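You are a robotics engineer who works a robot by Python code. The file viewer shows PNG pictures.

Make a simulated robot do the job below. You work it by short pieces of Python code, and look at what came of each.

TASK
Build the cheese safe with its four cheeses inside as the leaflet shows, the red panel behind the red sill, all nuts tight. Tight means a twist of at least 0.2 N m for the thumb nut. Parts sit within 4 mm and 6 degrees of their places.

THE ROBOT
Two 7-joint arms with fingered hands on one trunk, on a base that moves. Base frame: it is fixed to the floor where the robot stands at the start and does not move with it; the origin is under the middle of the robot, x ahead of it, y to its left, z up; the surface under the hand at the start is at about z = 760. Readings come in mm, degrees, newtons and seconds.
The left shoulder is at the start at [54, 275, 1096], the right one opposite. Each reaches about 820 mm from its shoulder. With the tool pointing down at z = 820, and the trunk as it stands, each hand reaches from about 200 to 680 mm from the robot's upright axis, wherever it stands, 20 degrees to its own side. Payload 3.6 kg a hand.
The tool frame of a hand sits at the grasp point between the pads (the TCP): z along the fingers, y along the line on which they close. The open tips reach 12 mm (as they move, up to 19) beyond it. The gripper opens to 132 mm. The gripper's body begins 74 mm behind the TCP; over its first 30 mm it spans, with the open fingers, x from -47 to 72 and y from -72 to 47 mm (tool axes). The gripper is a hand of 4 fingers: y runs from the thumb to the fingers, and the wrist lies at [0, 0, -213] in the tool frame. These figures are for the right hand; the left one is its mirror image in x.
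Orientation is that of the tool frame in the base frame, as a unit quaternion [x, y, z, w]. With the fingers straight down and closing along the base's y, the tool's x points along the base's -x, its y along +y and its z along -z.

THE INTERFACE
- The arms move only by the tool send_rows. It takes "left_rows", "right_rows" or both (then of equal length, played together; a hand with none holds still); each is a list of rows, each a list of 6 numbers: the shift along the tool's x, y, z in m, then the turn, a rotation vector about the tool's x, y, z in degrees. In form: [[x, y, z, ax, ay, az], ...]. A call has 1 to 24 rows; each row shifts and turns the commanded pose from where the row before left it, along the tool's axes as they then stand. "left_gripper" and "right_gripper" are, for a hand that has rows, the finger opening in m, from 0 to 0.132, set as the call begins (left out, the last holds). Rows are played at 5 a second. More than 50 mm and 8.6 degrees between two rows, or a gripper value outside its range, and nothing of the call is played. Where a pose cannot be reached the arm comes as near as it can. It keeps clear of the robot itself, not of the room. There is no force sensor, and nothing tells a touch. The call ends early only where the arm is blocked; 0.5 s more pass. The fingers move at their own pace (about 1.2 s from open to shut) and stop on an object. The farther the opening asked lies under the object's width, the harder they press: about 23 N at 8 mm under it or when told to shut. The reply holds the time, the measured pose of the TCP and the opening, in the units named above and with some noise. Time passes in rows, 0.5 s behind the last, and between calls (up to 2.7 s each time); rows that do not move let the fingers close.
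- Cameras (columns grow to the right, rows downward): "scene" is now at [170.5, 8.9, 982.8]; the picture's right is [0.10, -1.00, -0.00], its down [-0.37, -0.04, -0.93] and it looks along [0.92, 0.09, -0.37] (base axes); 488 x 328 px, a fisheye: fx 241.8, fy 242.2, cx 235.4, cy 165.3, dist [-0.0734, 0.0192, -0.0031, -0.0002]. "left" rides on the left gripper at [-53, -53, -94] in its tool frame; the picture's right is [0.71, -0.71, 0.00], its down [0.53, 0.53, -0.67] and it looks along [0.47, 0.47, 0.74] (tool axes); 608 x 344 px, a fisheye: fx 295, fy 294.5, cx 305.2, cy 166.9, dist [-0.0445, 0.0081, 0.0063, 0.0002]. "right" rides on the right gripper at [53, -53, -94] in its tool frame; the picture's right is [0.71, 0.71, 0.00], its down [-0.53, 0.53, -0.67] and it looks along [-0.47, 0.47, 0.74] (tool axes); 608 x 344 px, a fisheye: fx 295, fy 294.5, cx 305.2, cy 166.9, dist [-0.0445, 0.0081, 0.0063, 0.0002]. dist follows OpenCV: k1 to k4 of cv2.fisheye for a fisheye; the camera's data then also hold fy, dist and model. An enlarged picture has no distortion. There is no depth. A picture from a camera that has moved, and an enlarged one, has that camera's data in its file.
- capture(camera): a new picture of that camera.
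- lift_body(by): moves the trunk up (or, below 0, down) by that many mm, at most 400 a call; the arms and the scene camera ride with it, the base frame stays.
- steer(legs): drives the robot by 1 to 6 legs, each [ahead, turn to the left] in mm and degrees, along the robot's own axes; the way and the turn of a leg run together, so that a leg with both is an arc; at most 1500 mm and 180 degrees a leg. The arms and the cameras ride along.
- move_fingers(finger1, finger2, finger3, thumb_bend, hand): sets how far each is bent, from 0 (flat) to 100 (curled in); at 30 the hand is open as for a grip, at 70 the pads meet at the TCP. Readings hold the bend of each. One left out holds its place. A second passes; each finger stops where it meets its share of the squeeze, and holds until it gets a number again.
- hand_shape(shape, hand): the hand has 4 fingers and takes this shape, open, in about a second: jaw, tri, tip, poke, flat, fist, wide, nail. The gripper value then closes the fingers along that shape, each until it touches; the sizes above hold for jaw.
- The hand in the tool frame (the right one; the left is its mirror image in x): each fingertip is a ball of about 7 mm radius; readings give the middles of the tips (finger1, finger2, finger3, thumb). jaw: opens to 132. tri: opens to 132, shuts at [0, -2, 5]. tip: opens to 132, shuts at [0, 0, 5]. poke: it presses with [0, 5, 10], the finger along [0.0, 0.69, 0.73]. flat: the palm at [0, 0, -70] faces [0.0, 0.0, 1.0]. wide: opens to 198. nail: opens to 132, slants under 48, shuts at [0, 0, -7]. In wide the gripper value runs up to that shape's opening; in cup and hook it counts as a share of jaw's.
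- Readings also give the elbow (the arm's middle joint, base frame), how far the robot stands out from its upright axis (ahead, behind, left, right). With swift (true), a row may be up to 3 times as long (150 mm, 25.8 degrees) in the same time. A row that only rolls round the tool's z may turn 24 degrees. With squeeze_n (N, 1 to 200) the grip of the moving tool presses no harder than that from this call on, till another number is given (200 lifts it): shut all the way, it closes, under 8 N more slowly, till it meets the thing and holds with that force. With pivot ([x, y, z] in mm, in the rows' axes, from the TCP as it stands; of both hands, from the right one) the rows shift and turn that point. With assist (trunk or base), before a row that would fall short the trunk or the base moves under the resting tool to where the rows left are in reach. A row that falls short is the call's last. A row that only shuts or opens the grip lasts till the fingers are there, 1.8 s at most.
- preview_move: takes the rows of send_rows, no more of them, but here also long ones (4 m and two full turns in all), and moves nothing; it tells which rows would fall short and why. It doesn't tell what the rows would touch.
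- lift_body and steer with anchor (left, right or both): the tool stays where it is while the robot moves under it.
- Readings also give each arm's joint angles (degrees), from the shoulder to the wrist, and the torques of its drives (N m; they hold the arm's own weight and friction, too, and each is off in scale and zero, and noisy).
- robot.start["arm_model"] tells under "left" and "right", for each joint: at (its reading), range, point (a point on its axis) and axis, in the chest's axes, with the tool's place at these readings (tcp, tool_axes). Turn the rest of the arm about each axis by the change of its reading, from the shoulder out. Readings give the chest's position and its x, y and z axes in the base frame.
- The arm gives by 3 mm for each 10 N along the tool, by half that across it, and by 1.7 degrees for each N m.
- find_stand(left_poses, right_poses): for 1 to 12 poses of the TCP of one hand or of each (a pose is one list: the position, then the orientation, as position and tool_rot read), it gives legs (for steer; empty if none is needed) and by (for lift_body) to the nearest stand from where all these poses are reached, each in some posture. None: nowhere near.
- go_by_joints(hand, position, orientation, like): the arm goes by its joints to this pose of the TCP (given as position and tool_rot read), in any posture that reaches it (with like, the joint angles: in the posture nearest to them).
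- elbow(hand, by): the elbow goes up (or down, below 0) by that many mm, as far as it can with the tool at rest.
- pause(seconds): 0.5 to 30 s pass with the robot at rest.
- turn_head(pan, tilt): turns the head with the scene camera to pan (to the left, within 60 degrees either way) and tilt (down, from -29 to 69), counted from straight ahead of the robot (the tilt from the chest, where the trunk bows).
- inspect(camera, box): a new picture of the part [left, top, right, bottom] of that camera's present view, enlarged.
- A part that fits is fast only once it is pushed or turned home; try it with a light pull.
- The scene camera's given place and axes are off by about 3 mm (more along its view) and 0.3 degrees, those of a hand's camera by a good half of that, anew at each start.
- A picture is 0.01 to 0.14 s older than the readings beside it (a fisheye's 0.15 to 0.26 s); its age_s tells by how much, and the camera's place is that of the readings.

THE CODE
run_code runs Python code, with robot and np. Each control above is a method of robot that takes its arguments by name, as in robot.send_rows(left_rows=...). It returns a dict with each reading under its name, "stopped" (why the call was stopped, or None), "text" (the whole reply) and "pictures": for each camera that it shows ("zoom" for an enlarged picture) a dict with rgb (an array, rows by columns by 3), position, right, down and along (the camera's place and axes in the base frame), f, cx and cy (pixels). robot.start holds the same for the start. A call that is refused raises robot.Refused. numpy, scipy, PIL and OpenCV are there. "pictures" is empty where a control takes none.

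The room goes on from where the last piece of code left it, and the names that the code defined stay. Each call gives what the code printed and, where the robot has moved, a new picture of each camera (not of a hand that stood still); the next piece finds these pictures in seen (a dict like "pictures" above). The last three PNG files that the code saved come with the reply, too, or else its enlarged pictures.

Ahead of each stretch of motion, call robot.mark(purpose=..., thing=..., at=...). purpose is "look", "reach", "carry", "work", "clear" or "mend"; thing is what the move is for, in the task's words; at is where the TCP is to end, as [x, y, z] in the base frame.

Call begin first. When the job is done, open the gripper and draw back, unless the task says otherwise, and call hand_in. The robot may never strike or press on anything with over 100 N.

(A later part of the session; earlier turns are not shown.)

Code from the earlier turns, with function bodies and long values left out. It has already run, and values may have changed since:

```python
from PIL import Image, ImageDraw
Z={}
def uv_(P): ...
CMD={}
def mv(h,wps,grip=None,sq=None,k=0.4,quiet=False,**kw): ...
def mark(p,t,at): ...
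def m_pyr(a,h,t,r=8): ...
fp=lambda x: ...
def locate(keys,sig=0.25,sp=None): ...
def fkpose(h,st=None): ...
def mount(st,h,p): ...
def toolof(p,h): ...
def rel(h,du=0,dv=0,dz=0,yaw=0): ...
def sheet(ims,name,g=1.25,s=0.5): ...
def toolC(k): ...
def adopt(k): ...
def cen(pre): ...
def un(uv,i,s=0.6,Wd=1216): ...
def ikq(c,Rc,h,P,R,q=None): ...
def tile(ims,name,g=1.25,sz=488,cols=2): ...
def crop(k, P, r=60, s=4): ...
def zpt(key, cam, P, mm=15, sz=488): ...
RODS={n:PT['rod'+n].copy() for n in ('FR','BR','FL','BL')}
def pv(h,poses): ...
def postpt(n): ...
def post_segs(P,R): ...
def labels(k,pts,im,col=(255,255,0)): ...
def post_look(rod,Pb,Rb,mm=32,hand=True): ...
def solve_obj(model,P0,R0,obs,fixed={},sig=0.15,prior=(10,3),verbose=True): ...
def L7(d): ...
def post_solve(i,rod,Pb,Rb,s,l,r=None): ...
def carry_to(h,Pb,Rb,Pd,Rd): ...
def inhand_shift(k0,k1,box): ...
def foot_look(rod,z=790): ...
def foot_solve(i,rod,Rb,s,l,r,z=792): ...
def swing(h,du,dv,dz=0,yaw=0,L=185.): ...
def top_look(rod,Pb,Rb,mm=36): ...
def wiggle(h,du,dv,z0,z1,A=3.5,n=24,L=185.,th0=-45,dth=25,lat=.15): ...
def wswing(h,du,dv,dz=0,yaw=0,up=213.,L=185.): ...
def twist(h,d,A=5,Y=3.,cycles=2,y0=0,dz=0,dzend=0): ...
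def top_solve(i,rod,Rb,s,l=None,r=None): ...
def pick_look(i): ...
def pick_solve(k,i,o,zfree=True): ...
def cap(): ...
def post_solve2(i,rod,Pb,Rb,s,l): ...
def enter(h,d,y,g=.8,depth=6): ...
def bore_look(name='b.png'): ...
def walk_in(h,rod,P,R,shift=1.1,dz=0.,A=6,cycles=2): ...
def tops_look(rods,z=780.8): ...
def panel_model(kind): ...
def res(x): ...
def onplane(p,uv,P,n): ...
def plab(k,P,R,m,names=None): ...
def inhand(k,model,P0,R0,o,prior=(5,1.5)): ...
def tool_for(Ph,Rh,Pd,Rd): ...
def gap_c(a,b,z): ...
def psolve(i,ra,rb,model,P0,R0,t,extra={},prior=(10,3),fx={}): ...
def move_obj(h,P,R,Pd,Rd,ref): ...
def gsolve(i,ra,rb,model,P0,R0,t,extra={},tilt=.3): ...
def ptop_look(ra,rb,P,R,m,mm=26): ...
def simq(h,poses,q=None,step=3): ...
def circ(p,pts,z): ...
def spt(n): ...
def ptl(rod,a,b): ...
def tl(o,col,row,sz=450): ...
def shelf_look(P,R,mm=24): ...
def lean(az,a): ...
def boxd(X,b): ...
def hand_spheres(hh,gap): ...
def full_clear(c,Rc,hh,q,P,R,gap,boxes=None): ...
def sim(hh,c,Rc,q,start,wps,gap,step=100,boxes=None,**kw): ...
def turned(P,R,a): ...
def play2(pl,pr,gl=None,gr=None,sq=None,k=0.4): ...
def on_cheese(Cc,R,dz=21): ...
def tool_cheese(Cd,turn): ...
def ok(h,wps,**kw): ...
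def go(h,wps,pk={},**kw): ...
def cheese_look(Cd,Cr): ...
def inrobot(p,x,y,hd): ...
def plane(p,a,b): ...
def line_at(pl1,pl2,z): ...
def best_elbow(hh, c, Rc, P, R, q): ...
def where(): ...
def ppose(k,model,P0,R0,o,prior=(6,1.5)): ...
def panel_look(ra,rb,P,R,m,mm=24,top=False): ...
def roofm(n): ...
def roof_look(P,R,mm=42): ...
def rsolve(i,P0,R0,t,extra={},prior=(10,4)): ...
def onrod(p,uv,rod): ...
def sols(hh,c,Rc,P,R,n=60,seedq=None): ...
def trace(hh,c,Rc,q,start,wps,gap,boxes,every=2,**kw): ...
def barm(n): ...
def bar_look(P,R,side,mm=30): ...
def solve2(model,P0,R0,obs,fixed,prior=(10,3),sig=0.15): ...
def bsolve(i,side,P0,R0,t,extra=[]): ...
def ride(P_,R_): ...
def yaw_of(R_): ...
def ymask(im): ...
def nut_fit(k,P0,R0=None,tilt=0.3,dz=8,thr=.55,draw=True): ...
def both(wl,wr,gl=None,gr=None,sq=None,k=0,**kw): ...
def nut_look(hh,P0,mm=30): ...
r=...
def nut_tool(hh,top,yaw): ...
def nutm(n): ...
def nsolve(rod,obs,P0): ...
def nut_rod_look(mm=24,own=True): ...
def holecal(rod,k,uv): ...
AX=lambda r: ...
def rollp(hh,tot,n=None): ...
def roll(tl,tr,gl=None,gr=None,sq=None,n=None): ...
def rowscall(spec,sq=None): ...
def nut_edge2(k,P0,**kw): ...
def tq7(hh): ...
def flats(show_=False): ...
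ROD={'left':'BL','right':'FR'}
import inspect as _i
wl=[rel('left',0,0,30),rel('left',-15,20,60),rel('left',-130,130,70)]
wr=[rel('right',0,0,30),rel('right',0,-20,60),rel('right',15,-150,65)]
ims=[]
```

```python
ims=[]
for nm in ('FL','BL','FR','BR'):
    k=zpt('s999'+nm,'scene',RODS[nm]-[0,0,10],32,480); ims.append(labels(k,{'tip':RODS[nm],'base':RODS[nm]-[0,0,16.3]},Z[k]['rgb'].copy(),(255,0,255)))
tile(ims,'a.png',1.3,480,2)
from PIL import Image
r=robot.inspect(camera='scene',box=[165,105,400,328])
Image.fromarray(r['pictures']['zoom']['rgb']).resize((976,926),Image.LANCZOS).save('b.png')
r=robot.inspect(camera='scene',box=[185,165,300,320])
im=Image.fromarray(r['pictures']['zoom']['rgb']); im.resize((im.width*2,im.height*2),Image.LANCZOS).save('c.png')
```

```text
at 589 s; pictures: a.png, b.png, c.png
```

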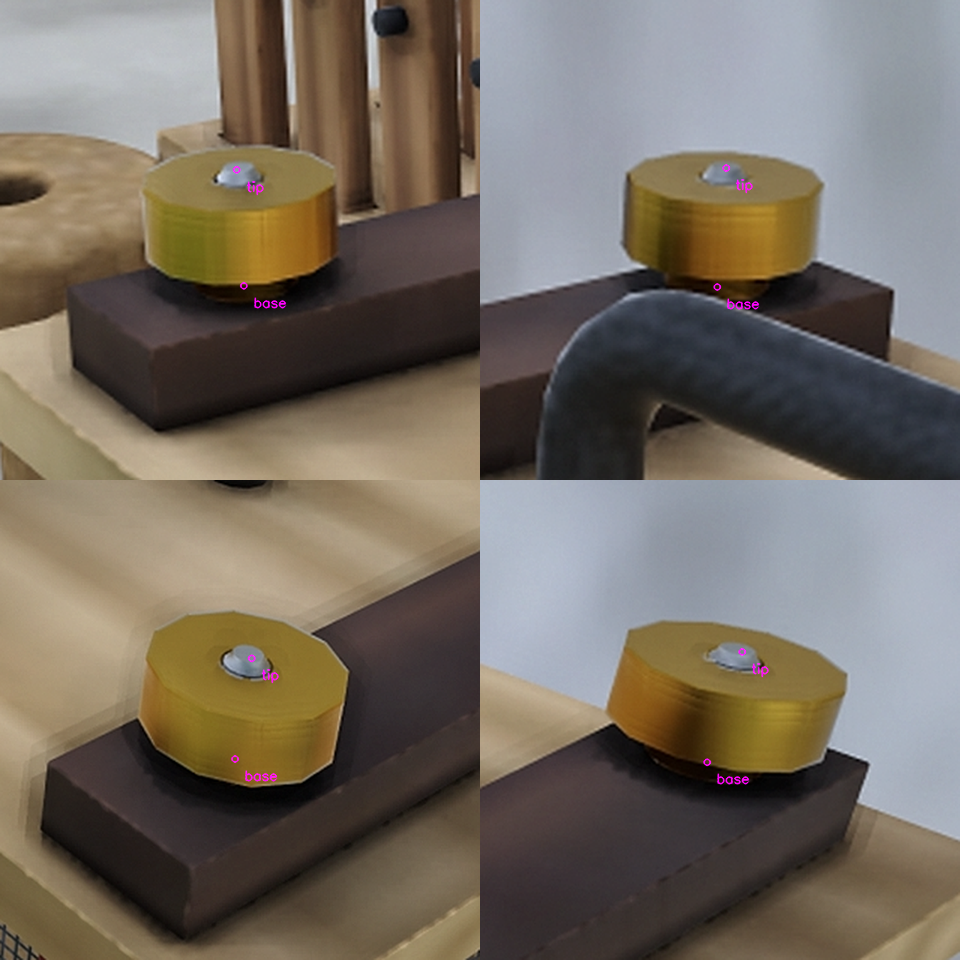

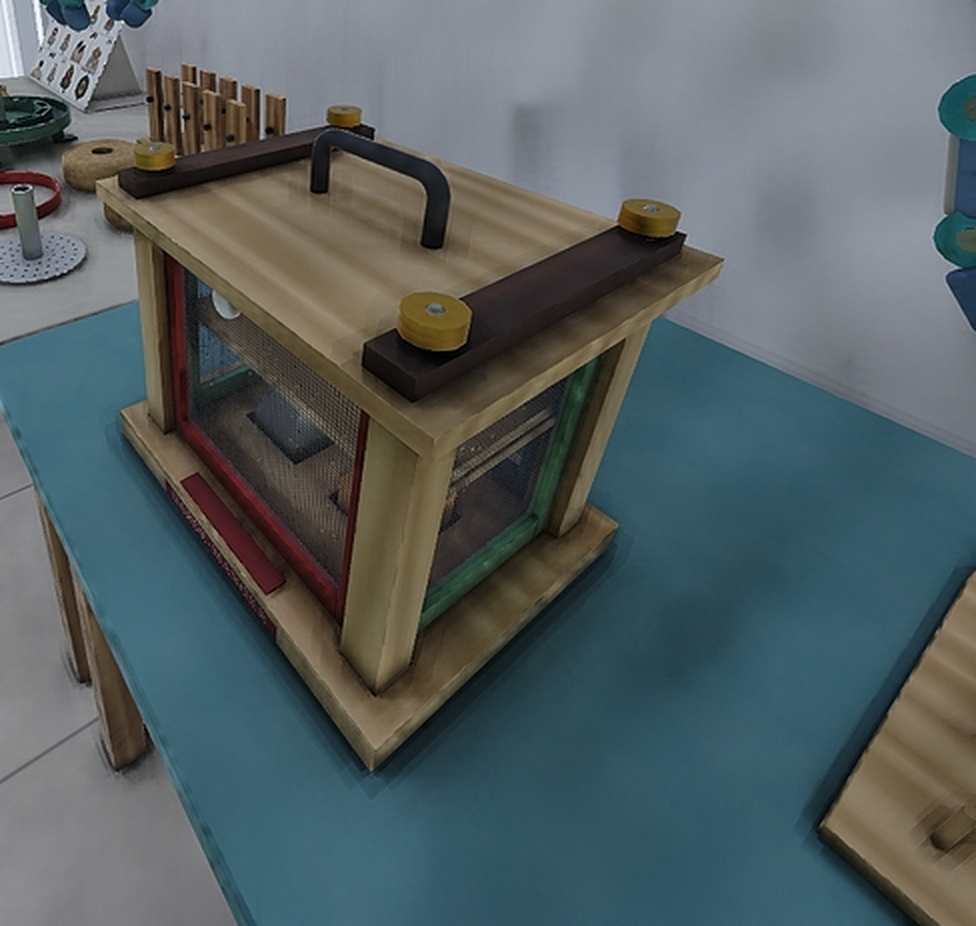

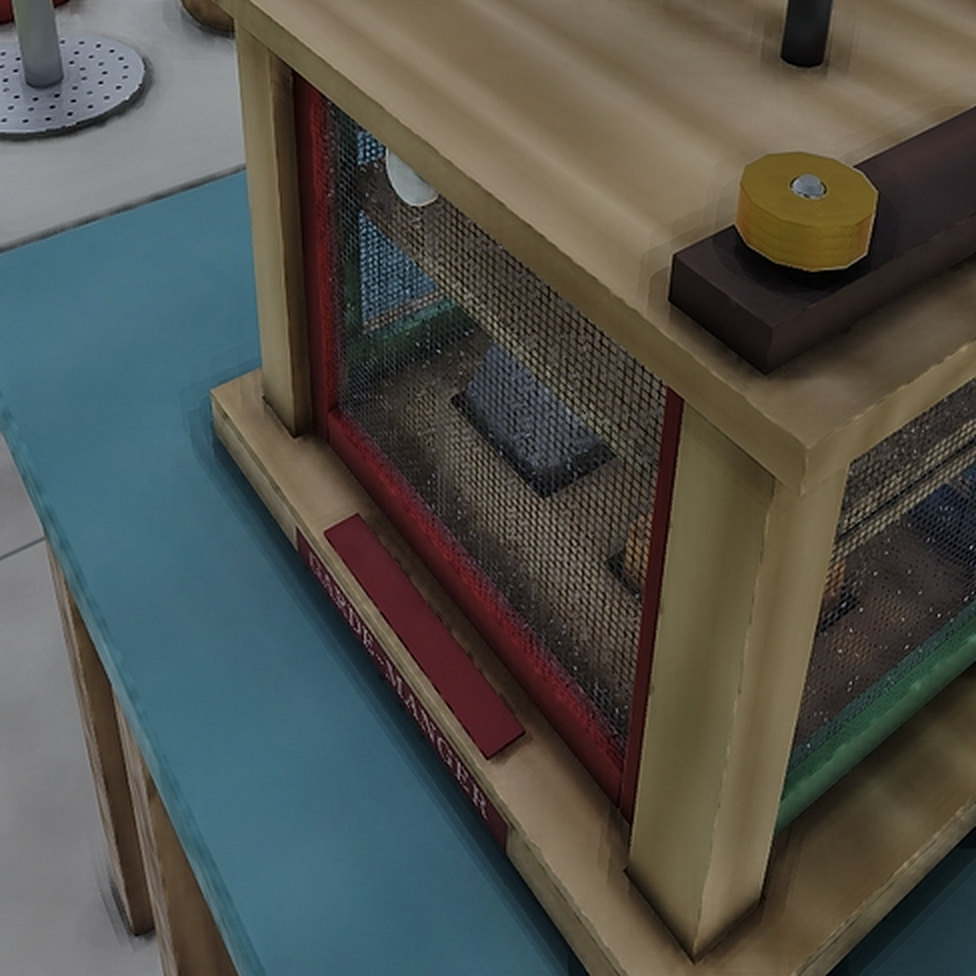

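Request:
hand_in()

```text
Handed in.
```

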